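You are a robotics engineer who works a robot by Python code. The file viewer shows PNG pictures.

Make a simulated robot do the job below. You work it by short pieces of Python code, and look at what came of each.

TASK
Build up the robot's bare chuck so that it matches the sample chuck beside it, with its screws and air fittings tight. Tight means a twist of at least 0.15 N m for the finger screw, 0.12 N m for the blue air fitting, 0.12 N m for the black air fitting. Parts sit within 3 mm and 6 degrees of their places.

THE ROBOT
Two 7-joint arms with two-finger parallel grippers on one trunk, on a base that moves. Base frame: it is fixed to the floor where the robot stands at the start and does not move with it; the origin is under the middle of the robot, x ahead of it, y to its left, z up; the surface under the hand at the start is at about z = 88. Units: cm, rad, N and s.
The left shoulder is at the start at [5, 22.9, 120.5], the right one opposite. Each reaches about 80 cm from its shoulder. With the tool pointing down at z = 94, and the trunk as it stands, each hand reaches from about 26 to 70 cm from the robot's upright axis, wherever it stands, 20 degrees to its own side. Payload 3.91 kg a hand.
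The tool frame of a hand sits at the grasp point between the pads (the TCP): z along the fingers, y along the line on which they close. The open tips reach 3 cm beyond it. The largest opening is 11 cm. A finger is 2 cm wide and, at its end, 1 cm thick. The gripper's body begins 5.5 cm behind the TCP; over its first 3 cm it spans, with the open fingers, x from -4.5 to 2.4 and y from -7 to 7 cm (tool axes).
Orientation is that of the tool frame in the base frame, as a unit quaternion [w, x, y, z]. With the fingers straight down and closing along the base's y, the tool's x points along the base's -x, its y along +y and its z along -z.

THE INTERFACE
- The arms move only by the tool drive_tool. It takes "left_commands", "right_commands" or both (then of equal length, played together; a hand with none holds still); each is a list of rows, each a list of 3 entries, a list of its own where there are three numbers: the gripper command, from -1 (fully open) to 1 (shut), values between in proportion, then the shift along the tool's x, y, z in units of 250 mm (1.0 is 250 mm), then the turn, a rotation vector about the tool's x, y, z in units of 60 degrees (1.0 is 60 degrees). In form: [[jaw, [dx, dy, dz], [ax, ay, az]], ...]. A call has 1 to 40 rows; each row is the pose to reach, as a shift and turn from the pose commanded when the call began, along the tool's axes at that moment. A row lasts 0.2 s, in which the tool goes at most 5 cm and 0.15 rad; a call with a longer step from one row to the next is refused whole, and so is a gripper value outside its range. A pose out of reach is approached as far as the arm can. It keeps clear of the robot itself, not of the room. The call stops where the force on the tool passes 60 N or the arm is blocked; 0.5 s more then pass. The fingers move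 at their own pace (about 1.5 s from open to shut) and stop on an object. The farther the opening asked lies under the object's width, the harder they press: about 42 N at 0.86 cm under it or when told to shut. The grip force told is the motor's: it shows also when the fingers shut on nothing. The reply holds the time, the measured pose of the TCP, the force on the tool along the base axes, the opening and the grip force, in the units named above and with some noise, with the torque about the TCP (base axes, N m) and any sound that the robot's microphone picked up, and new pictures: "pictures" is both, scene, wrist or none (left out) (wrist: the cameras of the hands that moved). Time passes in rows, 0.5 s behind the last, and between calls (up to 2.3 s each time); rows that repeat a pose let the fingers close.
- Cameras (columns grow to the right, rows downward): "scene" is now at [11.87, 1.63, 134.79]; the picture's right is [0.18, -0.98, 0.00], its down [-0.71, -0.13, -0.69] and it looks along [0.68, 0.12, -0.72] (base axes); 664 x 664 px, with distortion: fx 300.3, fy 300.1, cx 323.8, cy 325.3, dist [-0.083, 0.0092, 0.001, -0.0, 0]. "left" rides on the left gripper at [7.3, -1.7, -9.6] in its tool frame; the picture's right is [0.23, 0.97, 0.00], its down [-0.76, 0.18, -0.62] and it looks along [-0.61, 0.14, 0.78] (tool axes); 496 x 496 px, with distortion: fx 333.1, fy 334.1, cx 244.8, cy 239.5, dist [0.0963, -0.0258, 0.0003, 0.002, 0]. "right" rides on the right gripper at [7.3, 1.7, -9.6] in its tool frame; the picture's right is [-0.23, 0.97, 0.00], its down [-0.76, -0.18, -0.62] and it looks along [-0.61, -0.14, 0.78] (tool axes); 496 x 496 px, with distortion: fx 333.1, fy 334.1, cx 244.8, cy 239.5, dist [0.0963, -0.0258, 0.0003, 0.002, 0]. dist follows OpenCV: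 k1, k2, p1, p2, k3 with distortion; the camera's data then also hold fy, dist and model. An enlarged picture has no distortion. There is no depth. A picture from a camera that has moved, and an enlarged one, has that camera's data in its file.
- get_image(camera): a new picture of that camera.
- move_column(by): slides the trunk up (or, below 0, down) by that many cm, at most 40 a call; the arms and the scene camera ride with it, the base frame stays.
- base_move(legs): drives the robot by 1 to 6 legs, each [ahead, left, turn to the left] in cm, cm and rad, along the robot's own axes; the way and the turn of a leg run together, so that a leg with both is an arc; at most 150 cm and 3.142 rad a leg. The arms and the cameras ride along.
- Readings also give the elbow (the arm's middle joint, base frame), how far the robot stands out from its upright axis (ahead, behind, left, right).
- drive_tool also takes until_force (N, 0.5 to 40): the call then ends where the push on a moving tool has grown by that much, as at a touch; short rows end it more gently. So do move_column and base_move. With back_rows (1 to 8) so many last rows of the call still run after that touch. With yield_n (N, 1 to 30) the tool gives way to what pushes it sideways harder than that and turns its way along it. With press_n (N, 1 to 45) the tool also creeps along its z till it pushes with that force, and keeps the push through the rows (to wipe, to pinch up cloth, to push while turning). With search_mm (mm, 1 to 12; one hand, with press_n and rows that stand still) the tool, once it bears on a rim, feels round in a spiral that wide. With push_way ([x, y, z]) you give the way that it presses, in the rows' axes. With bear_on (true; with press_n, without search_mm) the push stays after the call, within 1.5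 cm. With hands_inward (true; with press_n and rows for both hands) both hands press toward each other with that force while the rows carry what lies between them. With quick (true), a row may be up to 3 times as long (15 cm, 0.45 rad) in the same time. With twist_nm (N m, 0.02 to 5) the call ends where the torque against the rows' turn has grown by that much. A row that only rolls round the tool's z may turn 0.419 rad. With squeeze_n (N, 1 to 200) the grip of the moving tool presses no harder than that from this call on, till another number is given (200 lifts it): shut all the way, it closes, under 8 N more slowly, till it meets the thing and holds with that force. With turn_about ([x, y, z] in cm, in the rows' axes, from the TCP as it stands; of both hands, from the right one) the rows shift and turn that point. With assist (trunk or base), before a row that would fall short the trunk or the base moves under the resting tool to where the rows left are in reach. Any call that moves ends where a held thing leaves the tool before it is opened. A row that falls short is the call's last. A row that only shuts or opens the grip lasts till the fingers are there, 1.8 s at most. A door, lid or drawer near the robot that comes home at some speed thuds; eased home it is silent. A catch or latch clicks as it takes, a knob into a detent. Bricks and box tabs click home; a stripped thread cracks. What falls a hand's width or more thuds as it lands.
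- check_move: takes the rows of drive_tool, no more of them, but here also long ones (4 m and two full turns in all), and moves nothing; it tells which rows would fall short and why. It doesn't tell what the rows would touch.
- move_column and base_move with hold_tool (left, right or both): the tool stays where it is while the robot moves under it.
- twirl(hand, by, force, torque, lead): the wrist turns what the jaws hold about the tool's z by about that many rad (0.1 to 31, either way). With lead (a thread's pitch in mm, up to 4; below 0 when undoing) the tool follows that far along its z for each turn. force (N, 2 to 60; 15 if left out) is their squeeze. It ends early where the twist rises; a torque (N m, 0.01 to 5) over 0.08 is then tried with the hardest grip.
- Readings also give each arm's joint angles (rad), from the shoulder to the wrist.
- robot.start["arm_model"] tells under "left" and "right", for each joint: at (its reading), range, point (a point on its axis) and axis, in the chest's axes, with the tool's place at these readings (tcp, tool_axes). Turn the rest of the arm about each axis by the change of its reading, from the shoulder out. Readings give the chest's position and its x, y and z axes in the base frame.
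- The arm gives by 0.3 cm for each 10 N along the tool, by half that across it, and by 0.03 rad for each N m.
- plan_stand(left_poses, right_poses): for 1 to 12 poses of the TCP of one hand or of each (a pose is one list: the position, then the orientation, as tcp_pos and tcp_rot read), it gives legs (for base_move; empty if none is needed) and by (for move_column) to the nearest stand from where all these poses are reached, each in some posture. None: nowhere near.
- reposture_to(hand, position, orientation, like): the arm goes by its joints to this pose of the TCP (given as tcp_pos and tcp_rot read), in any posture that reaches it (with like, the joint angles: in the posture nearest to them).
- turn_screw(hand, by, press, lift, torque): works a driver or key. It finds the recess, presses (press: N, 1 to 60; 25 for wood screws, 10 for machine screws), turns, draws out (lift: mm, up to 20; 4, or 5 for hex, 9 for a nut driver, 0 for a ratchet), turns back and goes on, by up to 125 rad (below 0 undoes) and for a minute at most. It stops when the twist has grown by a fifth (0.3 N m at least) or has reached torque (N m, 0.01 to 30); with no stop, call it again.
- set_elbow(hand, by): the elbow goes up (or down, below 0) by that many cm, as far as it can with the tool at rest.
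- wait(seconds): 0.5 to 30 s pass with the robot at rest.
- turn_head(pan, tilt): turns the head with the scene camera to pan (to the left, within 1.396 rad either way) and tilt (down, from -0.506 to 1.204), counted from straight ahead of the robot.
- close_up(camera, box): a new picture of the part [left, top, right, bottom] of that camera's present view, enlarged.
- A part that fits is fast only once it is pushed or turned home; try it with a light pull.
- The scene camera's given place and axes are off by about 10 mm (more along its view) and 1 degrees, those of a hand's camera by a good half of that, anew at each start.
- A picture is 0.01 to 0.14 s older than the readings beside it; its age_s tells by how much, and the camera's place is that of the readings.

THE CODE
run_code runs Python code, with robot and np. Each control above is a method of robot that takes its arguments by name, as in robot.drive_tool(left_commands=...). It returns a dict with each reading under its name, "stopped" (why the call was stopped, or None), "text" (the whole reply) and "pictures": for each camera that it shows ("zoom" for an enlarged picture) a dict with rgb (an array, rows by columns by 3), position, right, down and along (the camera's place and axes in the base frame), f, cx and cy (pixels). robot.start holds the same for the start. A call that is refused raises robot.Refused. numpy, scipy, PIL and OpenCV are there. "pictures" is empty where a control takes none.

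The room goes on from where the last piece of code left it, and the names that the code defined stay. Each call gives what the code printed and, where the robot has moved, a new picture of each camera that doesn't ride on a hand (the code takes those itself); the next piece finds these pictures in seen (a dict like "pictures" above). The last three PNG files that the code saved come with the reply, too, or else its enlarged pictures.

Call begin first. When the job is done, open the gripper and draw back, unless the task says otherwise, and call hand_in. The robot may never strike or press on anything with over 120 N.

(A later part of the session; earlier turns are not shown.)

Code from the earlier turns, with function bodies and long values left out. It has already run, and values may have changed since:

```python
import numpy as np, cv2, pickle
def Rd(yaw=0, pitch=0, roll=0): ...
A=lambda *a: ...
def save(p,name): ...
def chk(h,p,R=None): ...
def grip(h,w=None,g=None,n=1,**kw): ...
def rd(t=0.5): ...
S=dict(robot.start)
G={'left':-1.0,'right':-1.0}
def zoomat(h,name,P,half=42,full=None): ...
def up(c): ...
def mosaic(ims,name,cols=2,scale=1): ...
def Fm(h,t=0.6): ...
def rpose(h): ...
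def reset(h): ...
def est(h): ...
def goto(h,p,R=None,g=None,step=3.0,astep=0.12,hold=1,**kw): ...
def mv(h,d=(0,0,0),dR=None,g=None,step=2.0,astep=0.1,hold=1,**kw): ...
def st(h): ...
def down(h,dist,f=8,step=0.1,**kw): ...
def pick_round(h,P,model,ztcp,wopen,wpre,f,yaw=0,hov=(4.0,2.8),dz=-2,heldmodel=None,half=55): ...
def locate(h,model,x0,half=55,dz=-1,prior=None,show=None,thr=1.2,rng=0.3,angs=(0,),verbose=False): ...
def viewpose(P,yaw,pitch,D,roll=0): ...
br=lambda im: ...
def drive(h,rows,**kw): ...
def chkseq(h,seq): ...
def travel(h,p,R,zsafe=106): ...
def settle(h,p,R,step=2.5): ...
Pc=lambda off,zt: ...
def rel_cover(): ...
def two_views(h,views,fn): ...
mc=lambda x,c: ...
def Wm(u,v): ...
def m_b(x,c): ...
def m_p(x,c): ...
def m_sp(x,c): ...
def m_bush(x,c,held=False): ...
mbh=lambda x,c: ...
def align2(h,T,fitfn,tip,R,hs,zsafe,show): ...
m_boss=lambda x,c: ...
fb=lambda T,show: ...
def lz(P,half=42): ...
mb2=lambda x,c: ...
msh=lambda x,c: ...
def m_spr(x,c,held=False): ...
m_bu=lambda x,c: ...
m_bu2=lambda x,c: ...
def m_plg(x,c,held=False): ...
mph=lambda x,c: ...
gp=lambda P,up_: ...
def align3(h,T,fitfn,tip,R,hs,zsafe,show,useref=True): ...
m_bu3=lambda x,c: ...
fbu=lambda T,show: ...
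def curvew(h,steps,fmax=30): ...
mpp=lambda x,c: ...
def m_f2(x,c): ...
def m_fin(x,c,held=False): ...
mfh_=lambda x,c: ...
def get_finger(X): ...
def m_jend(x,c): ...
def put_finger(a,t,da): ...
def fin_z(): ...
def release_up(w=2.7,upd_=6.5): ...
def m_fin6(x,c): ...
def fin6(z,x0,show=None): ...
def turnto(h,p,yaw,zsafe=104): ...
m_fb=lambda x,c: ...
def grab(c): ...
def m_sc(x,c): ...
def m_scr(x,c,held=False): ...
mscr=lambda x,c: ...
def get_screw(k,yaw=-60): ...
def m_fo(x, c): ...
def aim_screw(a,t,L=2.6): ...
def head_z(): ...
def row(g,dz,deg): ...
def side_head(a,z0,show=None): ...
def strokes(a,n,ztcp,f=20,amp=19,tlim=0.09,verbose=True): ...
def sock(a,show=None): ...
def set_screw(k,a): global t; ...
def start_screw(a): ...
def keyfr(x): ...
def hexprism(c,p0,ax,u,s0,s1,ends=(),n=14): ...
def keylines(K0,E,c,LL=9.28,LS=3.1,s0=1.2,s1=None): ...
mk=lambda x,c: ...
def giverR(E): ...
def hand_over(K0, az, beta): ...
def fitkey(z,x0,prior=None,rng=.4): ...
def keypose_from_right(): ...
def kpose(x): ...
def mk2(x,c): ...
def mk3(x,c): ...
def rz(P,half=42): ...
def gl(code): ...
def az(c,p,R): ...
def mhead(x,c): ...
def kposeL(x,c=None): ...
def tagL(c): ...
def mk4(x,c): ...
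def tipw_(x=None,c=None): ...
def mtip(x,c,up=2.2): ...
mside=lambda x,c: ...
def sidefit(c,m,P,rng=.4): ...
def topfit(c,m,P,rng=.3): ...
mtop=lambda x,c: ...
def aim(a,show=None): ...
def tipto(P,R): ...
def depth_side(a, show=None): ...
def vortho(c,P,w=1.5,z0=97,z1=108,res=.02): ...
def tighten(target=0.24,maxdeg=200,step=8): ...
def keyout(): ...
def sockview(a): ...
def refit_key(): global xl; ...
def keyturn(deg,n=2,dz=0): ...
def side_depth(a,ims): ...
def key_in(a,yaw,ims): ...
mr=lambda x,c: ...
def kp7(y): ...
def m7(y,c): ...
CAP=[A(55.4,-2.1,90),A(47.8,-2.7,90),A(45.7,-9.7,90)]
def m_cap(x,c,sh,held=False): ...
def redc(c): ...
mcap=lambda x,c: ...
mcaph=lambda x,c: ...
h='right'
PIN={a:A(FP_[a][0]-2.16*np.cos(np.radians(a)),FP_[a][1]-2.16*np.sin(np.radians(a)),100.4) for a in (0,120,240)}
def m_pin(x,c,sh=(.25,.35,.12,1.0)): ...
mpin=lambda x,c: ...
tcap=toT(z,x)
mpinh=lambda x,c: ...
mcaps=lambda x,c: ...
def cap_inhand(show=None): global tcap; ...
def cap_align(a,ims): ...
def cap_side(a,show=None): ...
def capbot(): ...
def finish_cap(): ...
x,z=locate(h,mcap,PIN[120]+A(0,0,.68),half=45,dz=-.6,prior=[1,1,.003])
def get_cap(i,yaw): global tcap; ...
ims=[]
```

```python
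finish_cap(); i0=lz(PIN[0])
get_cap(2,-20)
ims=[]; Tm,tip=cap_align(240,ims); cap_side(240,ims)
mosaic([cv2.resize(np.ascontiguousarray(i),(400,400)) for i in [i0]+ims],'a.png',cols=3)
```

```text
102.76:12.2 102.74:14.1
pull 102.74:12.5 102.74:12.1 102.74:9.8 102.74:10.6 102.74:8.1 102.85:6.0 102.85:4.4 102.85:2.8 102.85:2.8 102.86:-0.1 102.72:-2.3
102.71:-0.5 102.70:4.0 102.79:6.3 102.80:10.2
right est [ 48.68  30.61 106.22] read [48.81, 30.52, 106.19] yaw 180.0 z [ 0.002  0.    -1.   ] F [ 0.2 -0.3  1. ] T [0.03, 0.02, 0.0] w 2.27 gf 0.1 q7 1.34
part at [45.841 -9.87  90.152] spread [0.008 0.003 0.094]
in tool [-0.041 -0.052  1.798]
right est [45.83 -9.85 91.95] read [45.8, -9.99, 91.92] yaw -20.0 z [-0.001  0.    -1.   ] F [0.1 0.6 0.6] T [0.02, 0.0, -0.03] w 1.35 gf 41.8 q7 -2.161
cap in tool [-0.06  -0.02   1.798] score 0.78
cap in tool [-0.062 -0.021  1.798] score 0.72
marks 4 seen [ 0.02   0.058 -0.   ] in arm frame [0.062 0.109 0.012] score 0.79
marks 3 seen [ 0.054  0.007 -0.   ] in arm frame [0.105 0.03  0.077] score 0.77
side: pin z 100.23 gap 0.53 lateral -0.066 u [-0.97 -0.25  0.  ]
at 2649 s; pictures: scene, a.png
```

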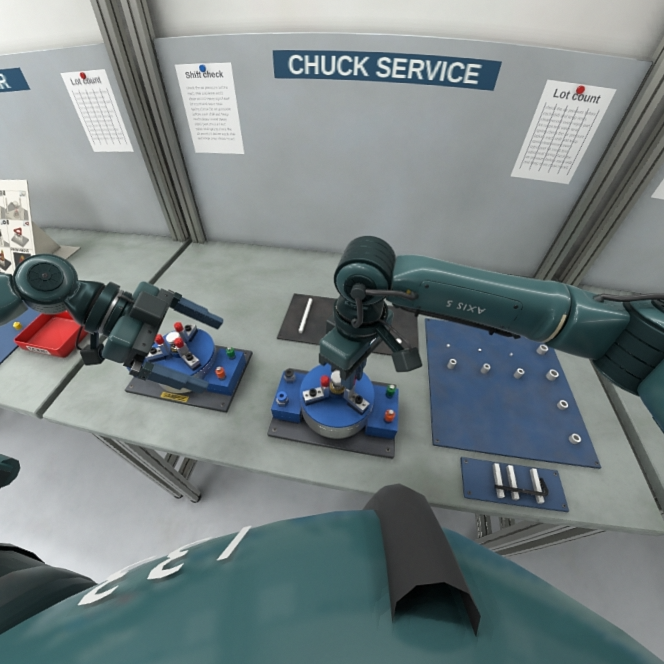

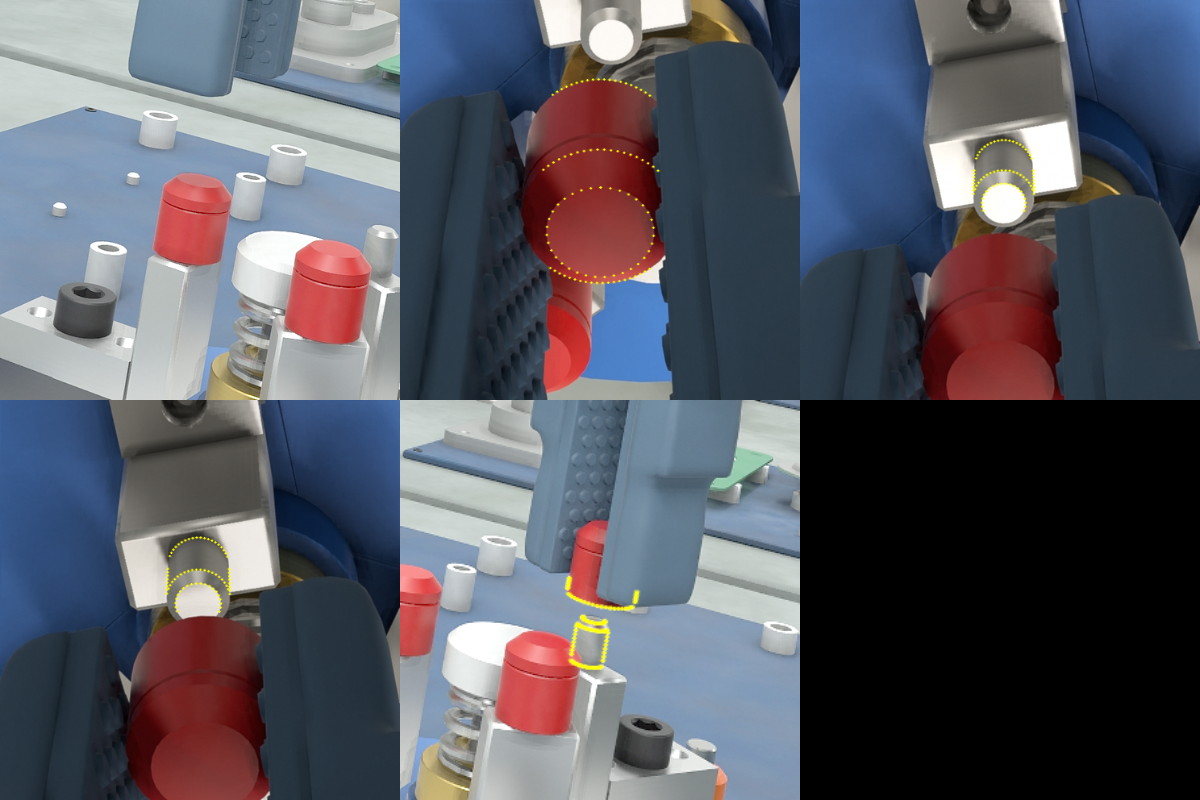

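```python
mv(h,(.05,.01,0),hold=2)
down(h,1.5,f=4,step=.08); print('cap bottom z %.2f'%capbot()[2])
curvew(h,[-.1]*16,fmax=10.5); st(h); print('cap bottom z %.2f'%capbot()[2])
mosaic([lz(PIN[240]),br(zoomat(h,'z',PIN[240],half=50)['rgb'])],'a.png')
```

```text
>> stopped in row 17 (right hand): the force on the tool changed by as much as was asked; the commanded pose now lies on the row's line, as far along as the tool got
down: went 0.99 z 103.21 xy [45.19 28.21] F [-0.6 -0.3 -2.1] T [0.02, -0.01, 0.02] w 1.35
cap bottom z 99.81
  >> heard: snap
103.36:-2.0 103.38:-0.5 103.36:2.2 103.24:4.1 103.24:4.3 103.21:6.1 103.17:6.8 103.08:7.5 102.87:5.7 102.83:6.2 102.80:6.8 102.74:6.7 102.74:9.0 102.73:11.2
right est [ 45.18  28.21 101.8 ] read [45.2, 28.09, 102.7] yaw 60.3 z [-0.005 -0.004 -1.   ] F [-0.8 -0.4 11.5] T [-0.04, 0.02, -0.01] w 1.35 gf 41.8 q7 -2.726
cap bottom z 99.34
at 2670 s; pictures: scene, a.png
```

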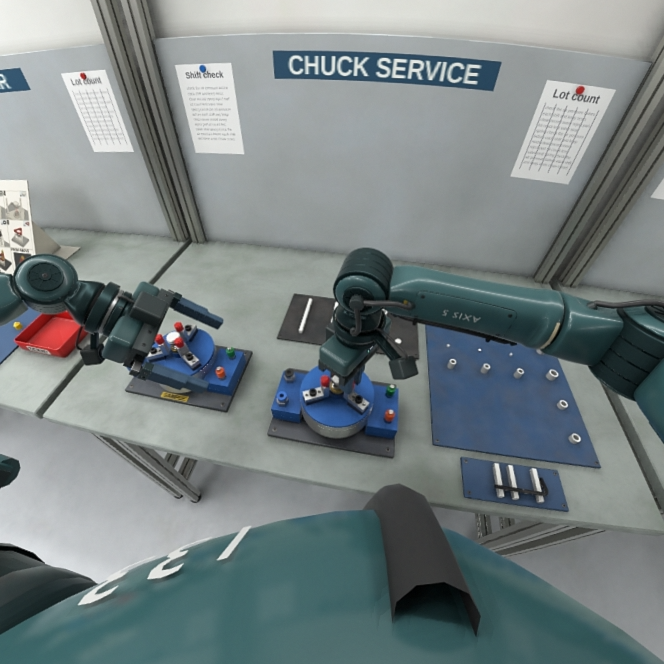

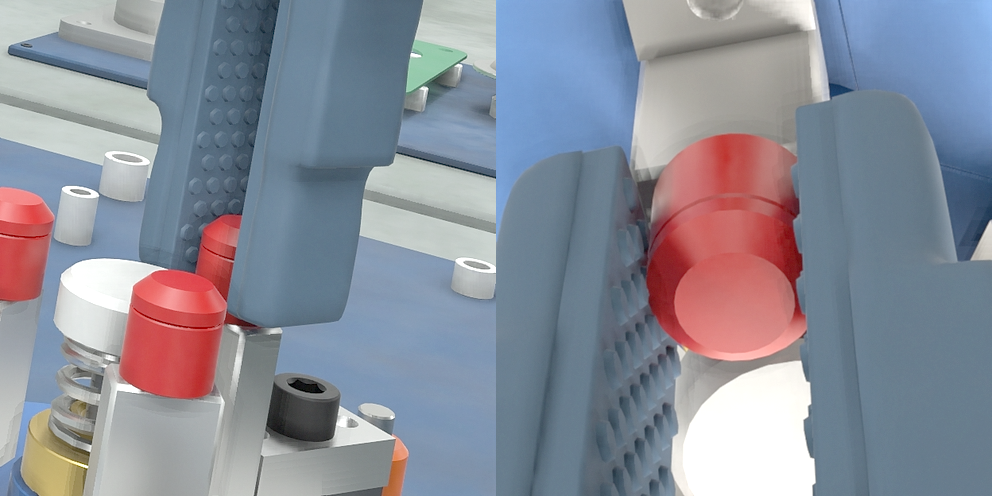

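```python
finish_cap(); mv(h,(0,0,3),step=1.5,hold=0); grip(h,11)
turnto(h,A(46,-8,112),0,zsafe=110); st(h)
h='left'; C0=A(46.16,30.33,96.5); C1=A(48.95,63.3,96.5)
r=goto(h,A(43,50,116),Rd(-76,20),step=2.5); pairs=[]
for yw,pit,D in ((0,18,16),(-90,35,17)):
    row_=[]
    for C in (C0,C1):
        p,R=viewpose(C,yw,pit,D); p=p+R[:,0]*-3.0
        travel(h,A(p[0],p[1],116),R,zsafe=116); t=chk(h,p,R); assert 'every row' in t,t
        settle(h,p,R); row_.append(zoomat(h,'zf',C-A(0,0,1),half=150))
    pairs.append(row_)
mosaic([c['rgb'] for r_ in pairs for c in r_],'a.png',cols=2,scale=1.3)
```

```text
102.73:13.2
pull 102.73:13.5 102.86:11.3 102.86:8.9 102.87:6.7 102.86:4.9 102.86:4.9 102.75:2.1 102.75:-0.0 102.72:0.0 102.91:-2.5
102.87:-0.8 102.63:3.9 102.63:5.9 102.63:8.0 102.62:10.0
right est [ 45.2   28.12 106.2 ] read [45.12, 27.95, 106.15] yaw 60.0 z [-0.001 -0.001 -1.   ] F [-0.1  0.7  0.6] T [0.0, -0.01, 0.02] w 2.27 gf 0.2 q7 -2.714
right est [ 45.93  -7.84 112.04] read [45.73, -8.0, 112.03] yaw 0.2 z [ 0.001  0.    -1.   ] F [-1.1  0.8  0.6] T [0.0, 0.02, 0.0] w 11.01 gf 0.0 q7 -2.436
at 2720 s; pictures: scene, a.png
```

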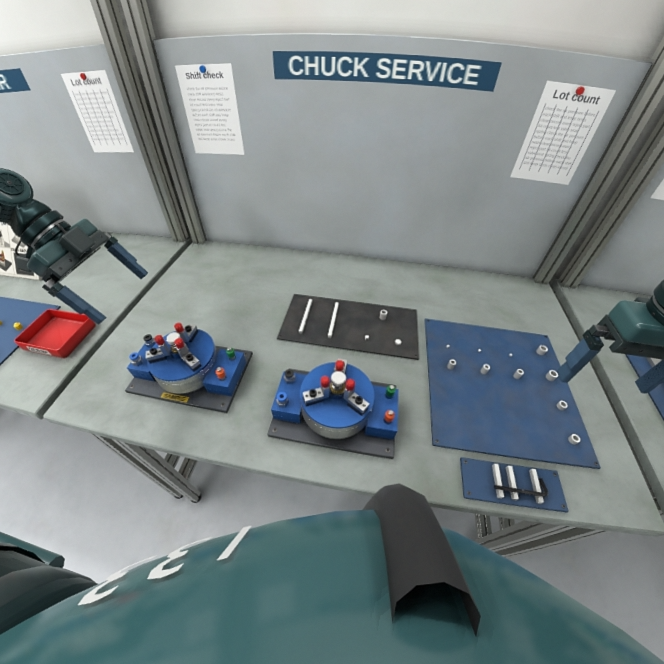

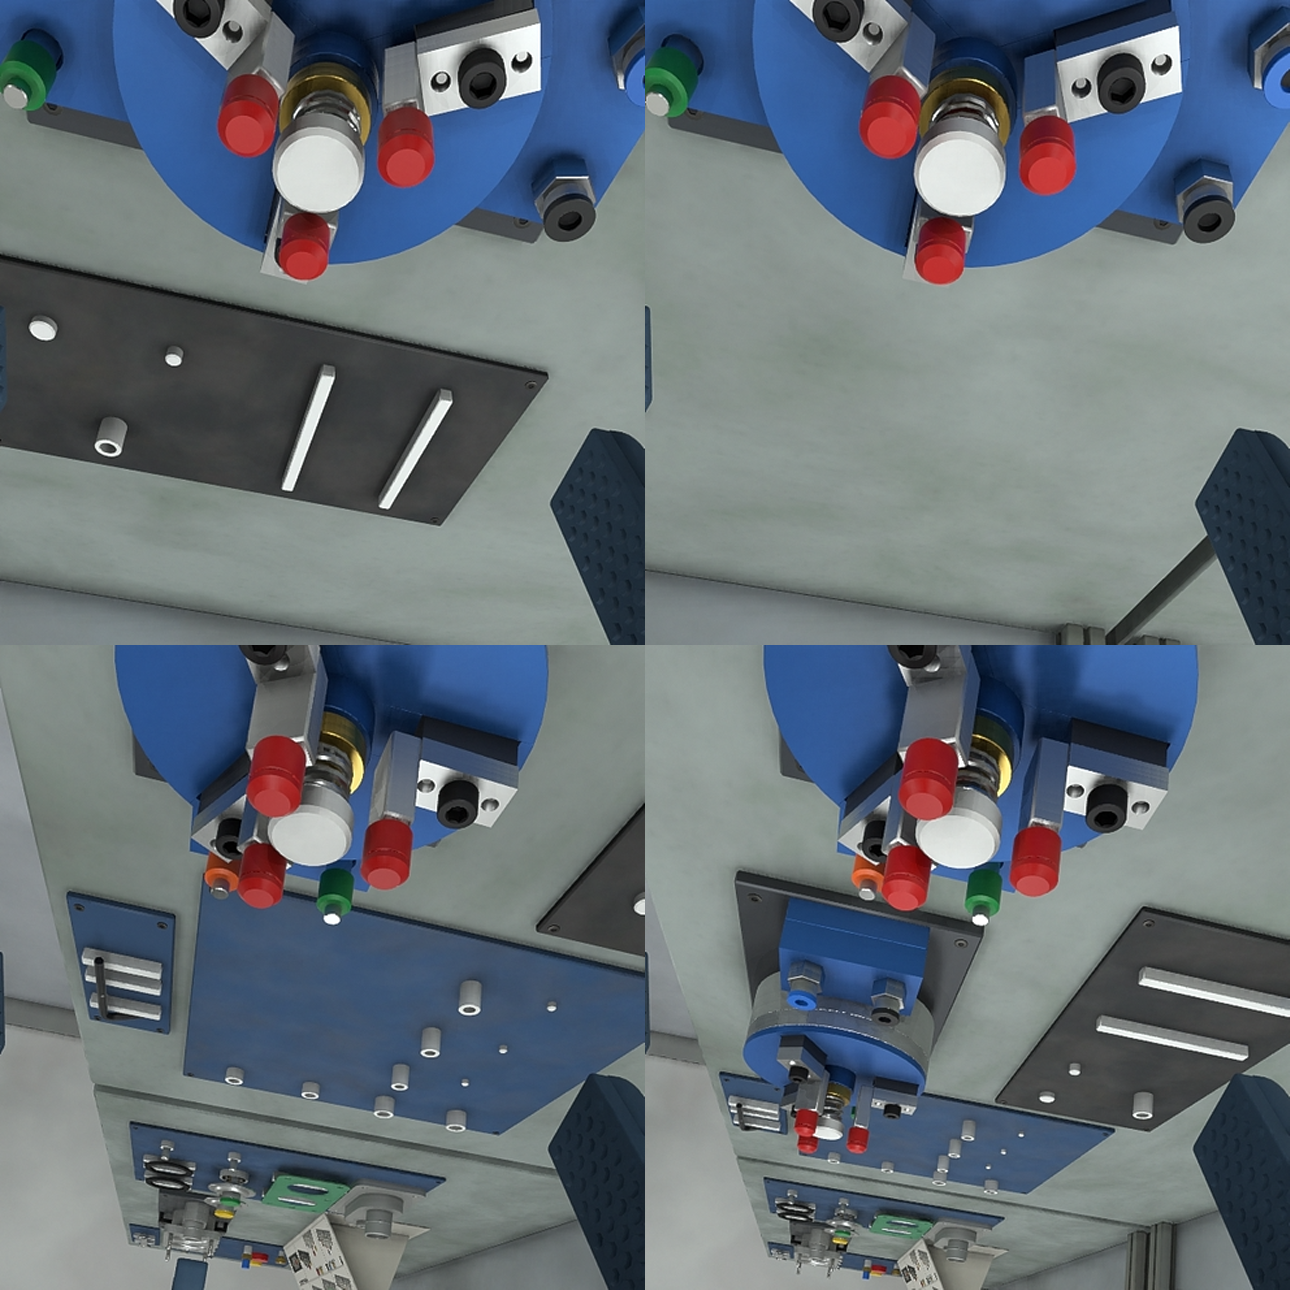

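```python
def camview(C,yw,pit,D):
    R=Rd(yw,pit); cam=A(7.3,-1.7,-9.6); d=A(-.50,.13,.855); d/=np.linalg.norm(d)
    return C-R@(cam+D*d),R
pairs=[]
for yw,pit,D in ((0,5,30),(-20,38,34)):
    row_=[]
    for C in (C1,C0):
        p,R=camview(C,yw,pit,D); t=chkseq(h,[(A(p[0],p[1],118),R),(p,R)]); print(p.round(1),t[:60])
        if 'every row' not in t: continue
        travel(h,A(p[0],p[1],118),R,zsafe=118); settle(h,p,R); row_.append(zoomat(h,'zf',C-A(0,0,1.5),half=150 if D<32 else 135))
    pairs.append(row_[::-1])
mosaic([up(c) if False else c['rgb'][::-1,::-1] for r_ in pairs for c in r_],'a.png',cols=2,scale=1.3)
```

```text
[ 39.9  61.1 111.8] every row is in reach
[ 37.1  28.1 111.8] every row is in reach
[ 29.5  67.5 105.9] left hand would fall short: row 1, 2 (row 1: joint 4 at its 
[ 26.8  34.5 105.9] left hand would fall short: row 1, 2 (row 1: joint 4 at its
at 2732 s; pictures: scene, a.png
```

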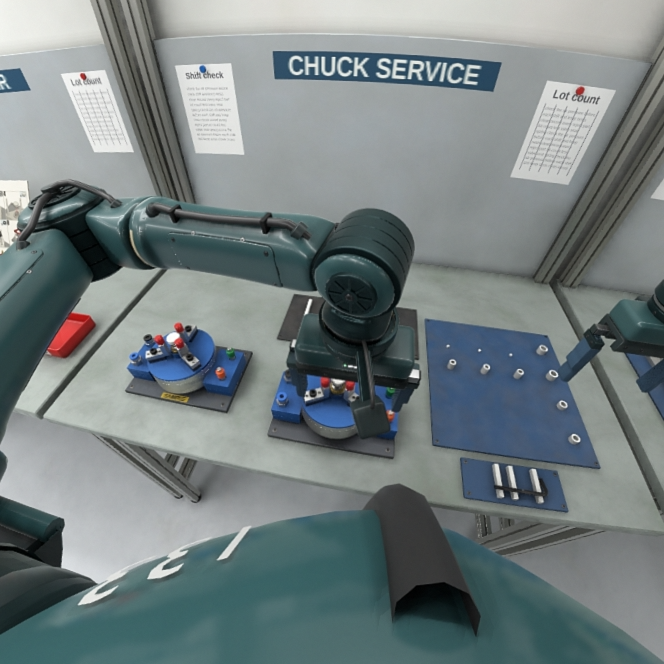

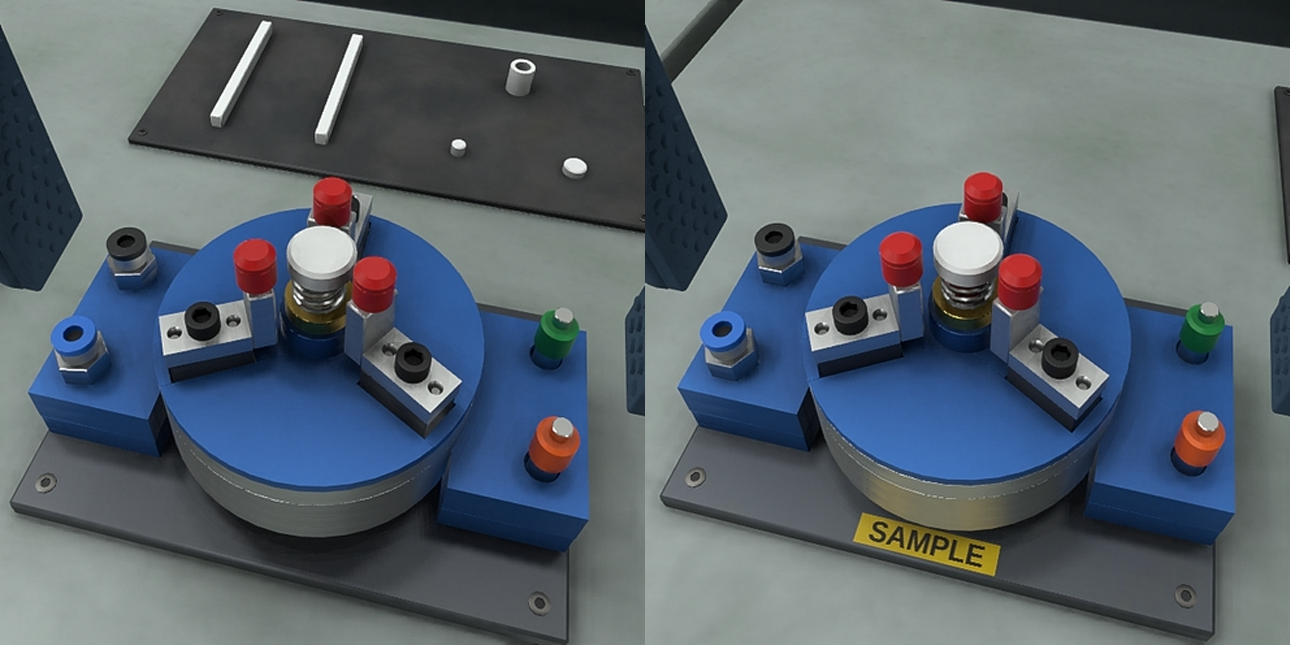

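```python
h='left'
for hh,p,R in (('left',A(40,50,118),Rd(0)),('right',A(41,-6,116),Rd(0))):
    p0,R0=est(hh); t=chkseq(hh,[(A(p0[0]+2,p0[1],p[2]),R0),(p,R)]); print(t[:80])
    if 'every row' in t:
        goto(hh,A(p0[0]+2,p0[1],p[2]),R0,step=2,hold=0); goto(hh,p,R,step=3,hold=2)
    grip(hh,11); st(hh)
rd(2.0)
zs=zoomat('scene','zs',A(46,30,93),half=110); save(zs['rgb'],'a.png')
zs=zoomat('scene','zs',A(46,-3,89),half=110); save(zs['rgb'],'b.png')
```

```text
every row is in reach
left est [ 40.02  50.06 117.98] read [39.96, 50.13, 118.06] yaw -0.2 z [ 0.     0.002 -1.   ] F [-0.3  0.9  0.2] T [0.0, 0.0, 0.03] w 11.01 gf 0.3 q7 1.112
every row is in reach
right est [ 40.99  -5.93 115.93] read [41.03, -6.03, 115.82] yaw -0.1 z [ 0.    -0.001 -1.   ] F [ 0.   0.5 -0.1] T [0.04, -0.02, 0.02] w 11.01 gf 0.0 q7 -2.293
at 2741 s; pictures: scene, a.png, b.png
```

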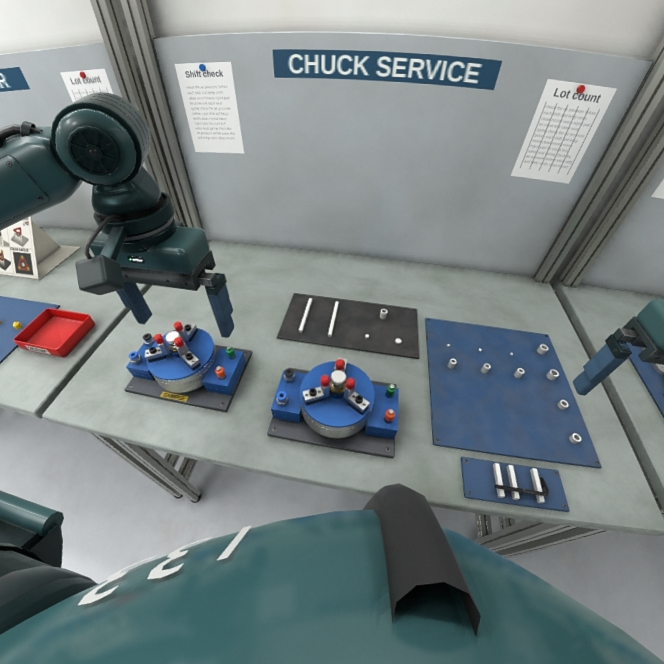

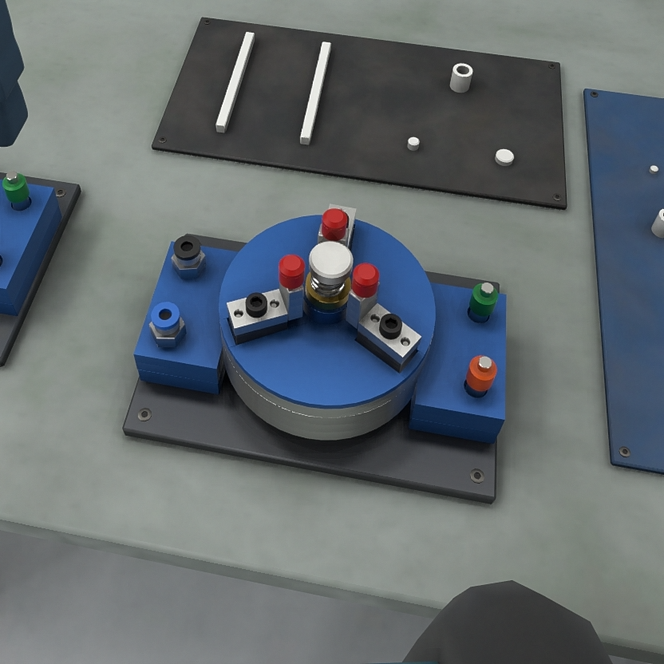

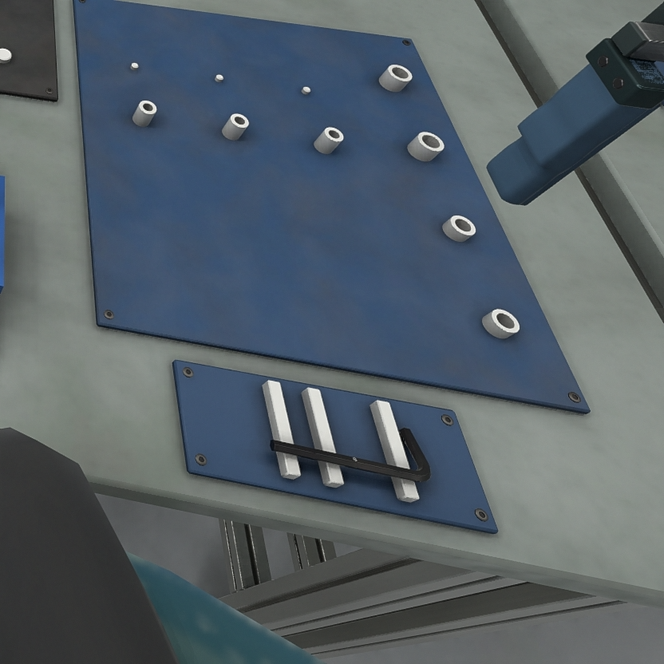

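Request:
hand_in()

```text
Handed in.
```

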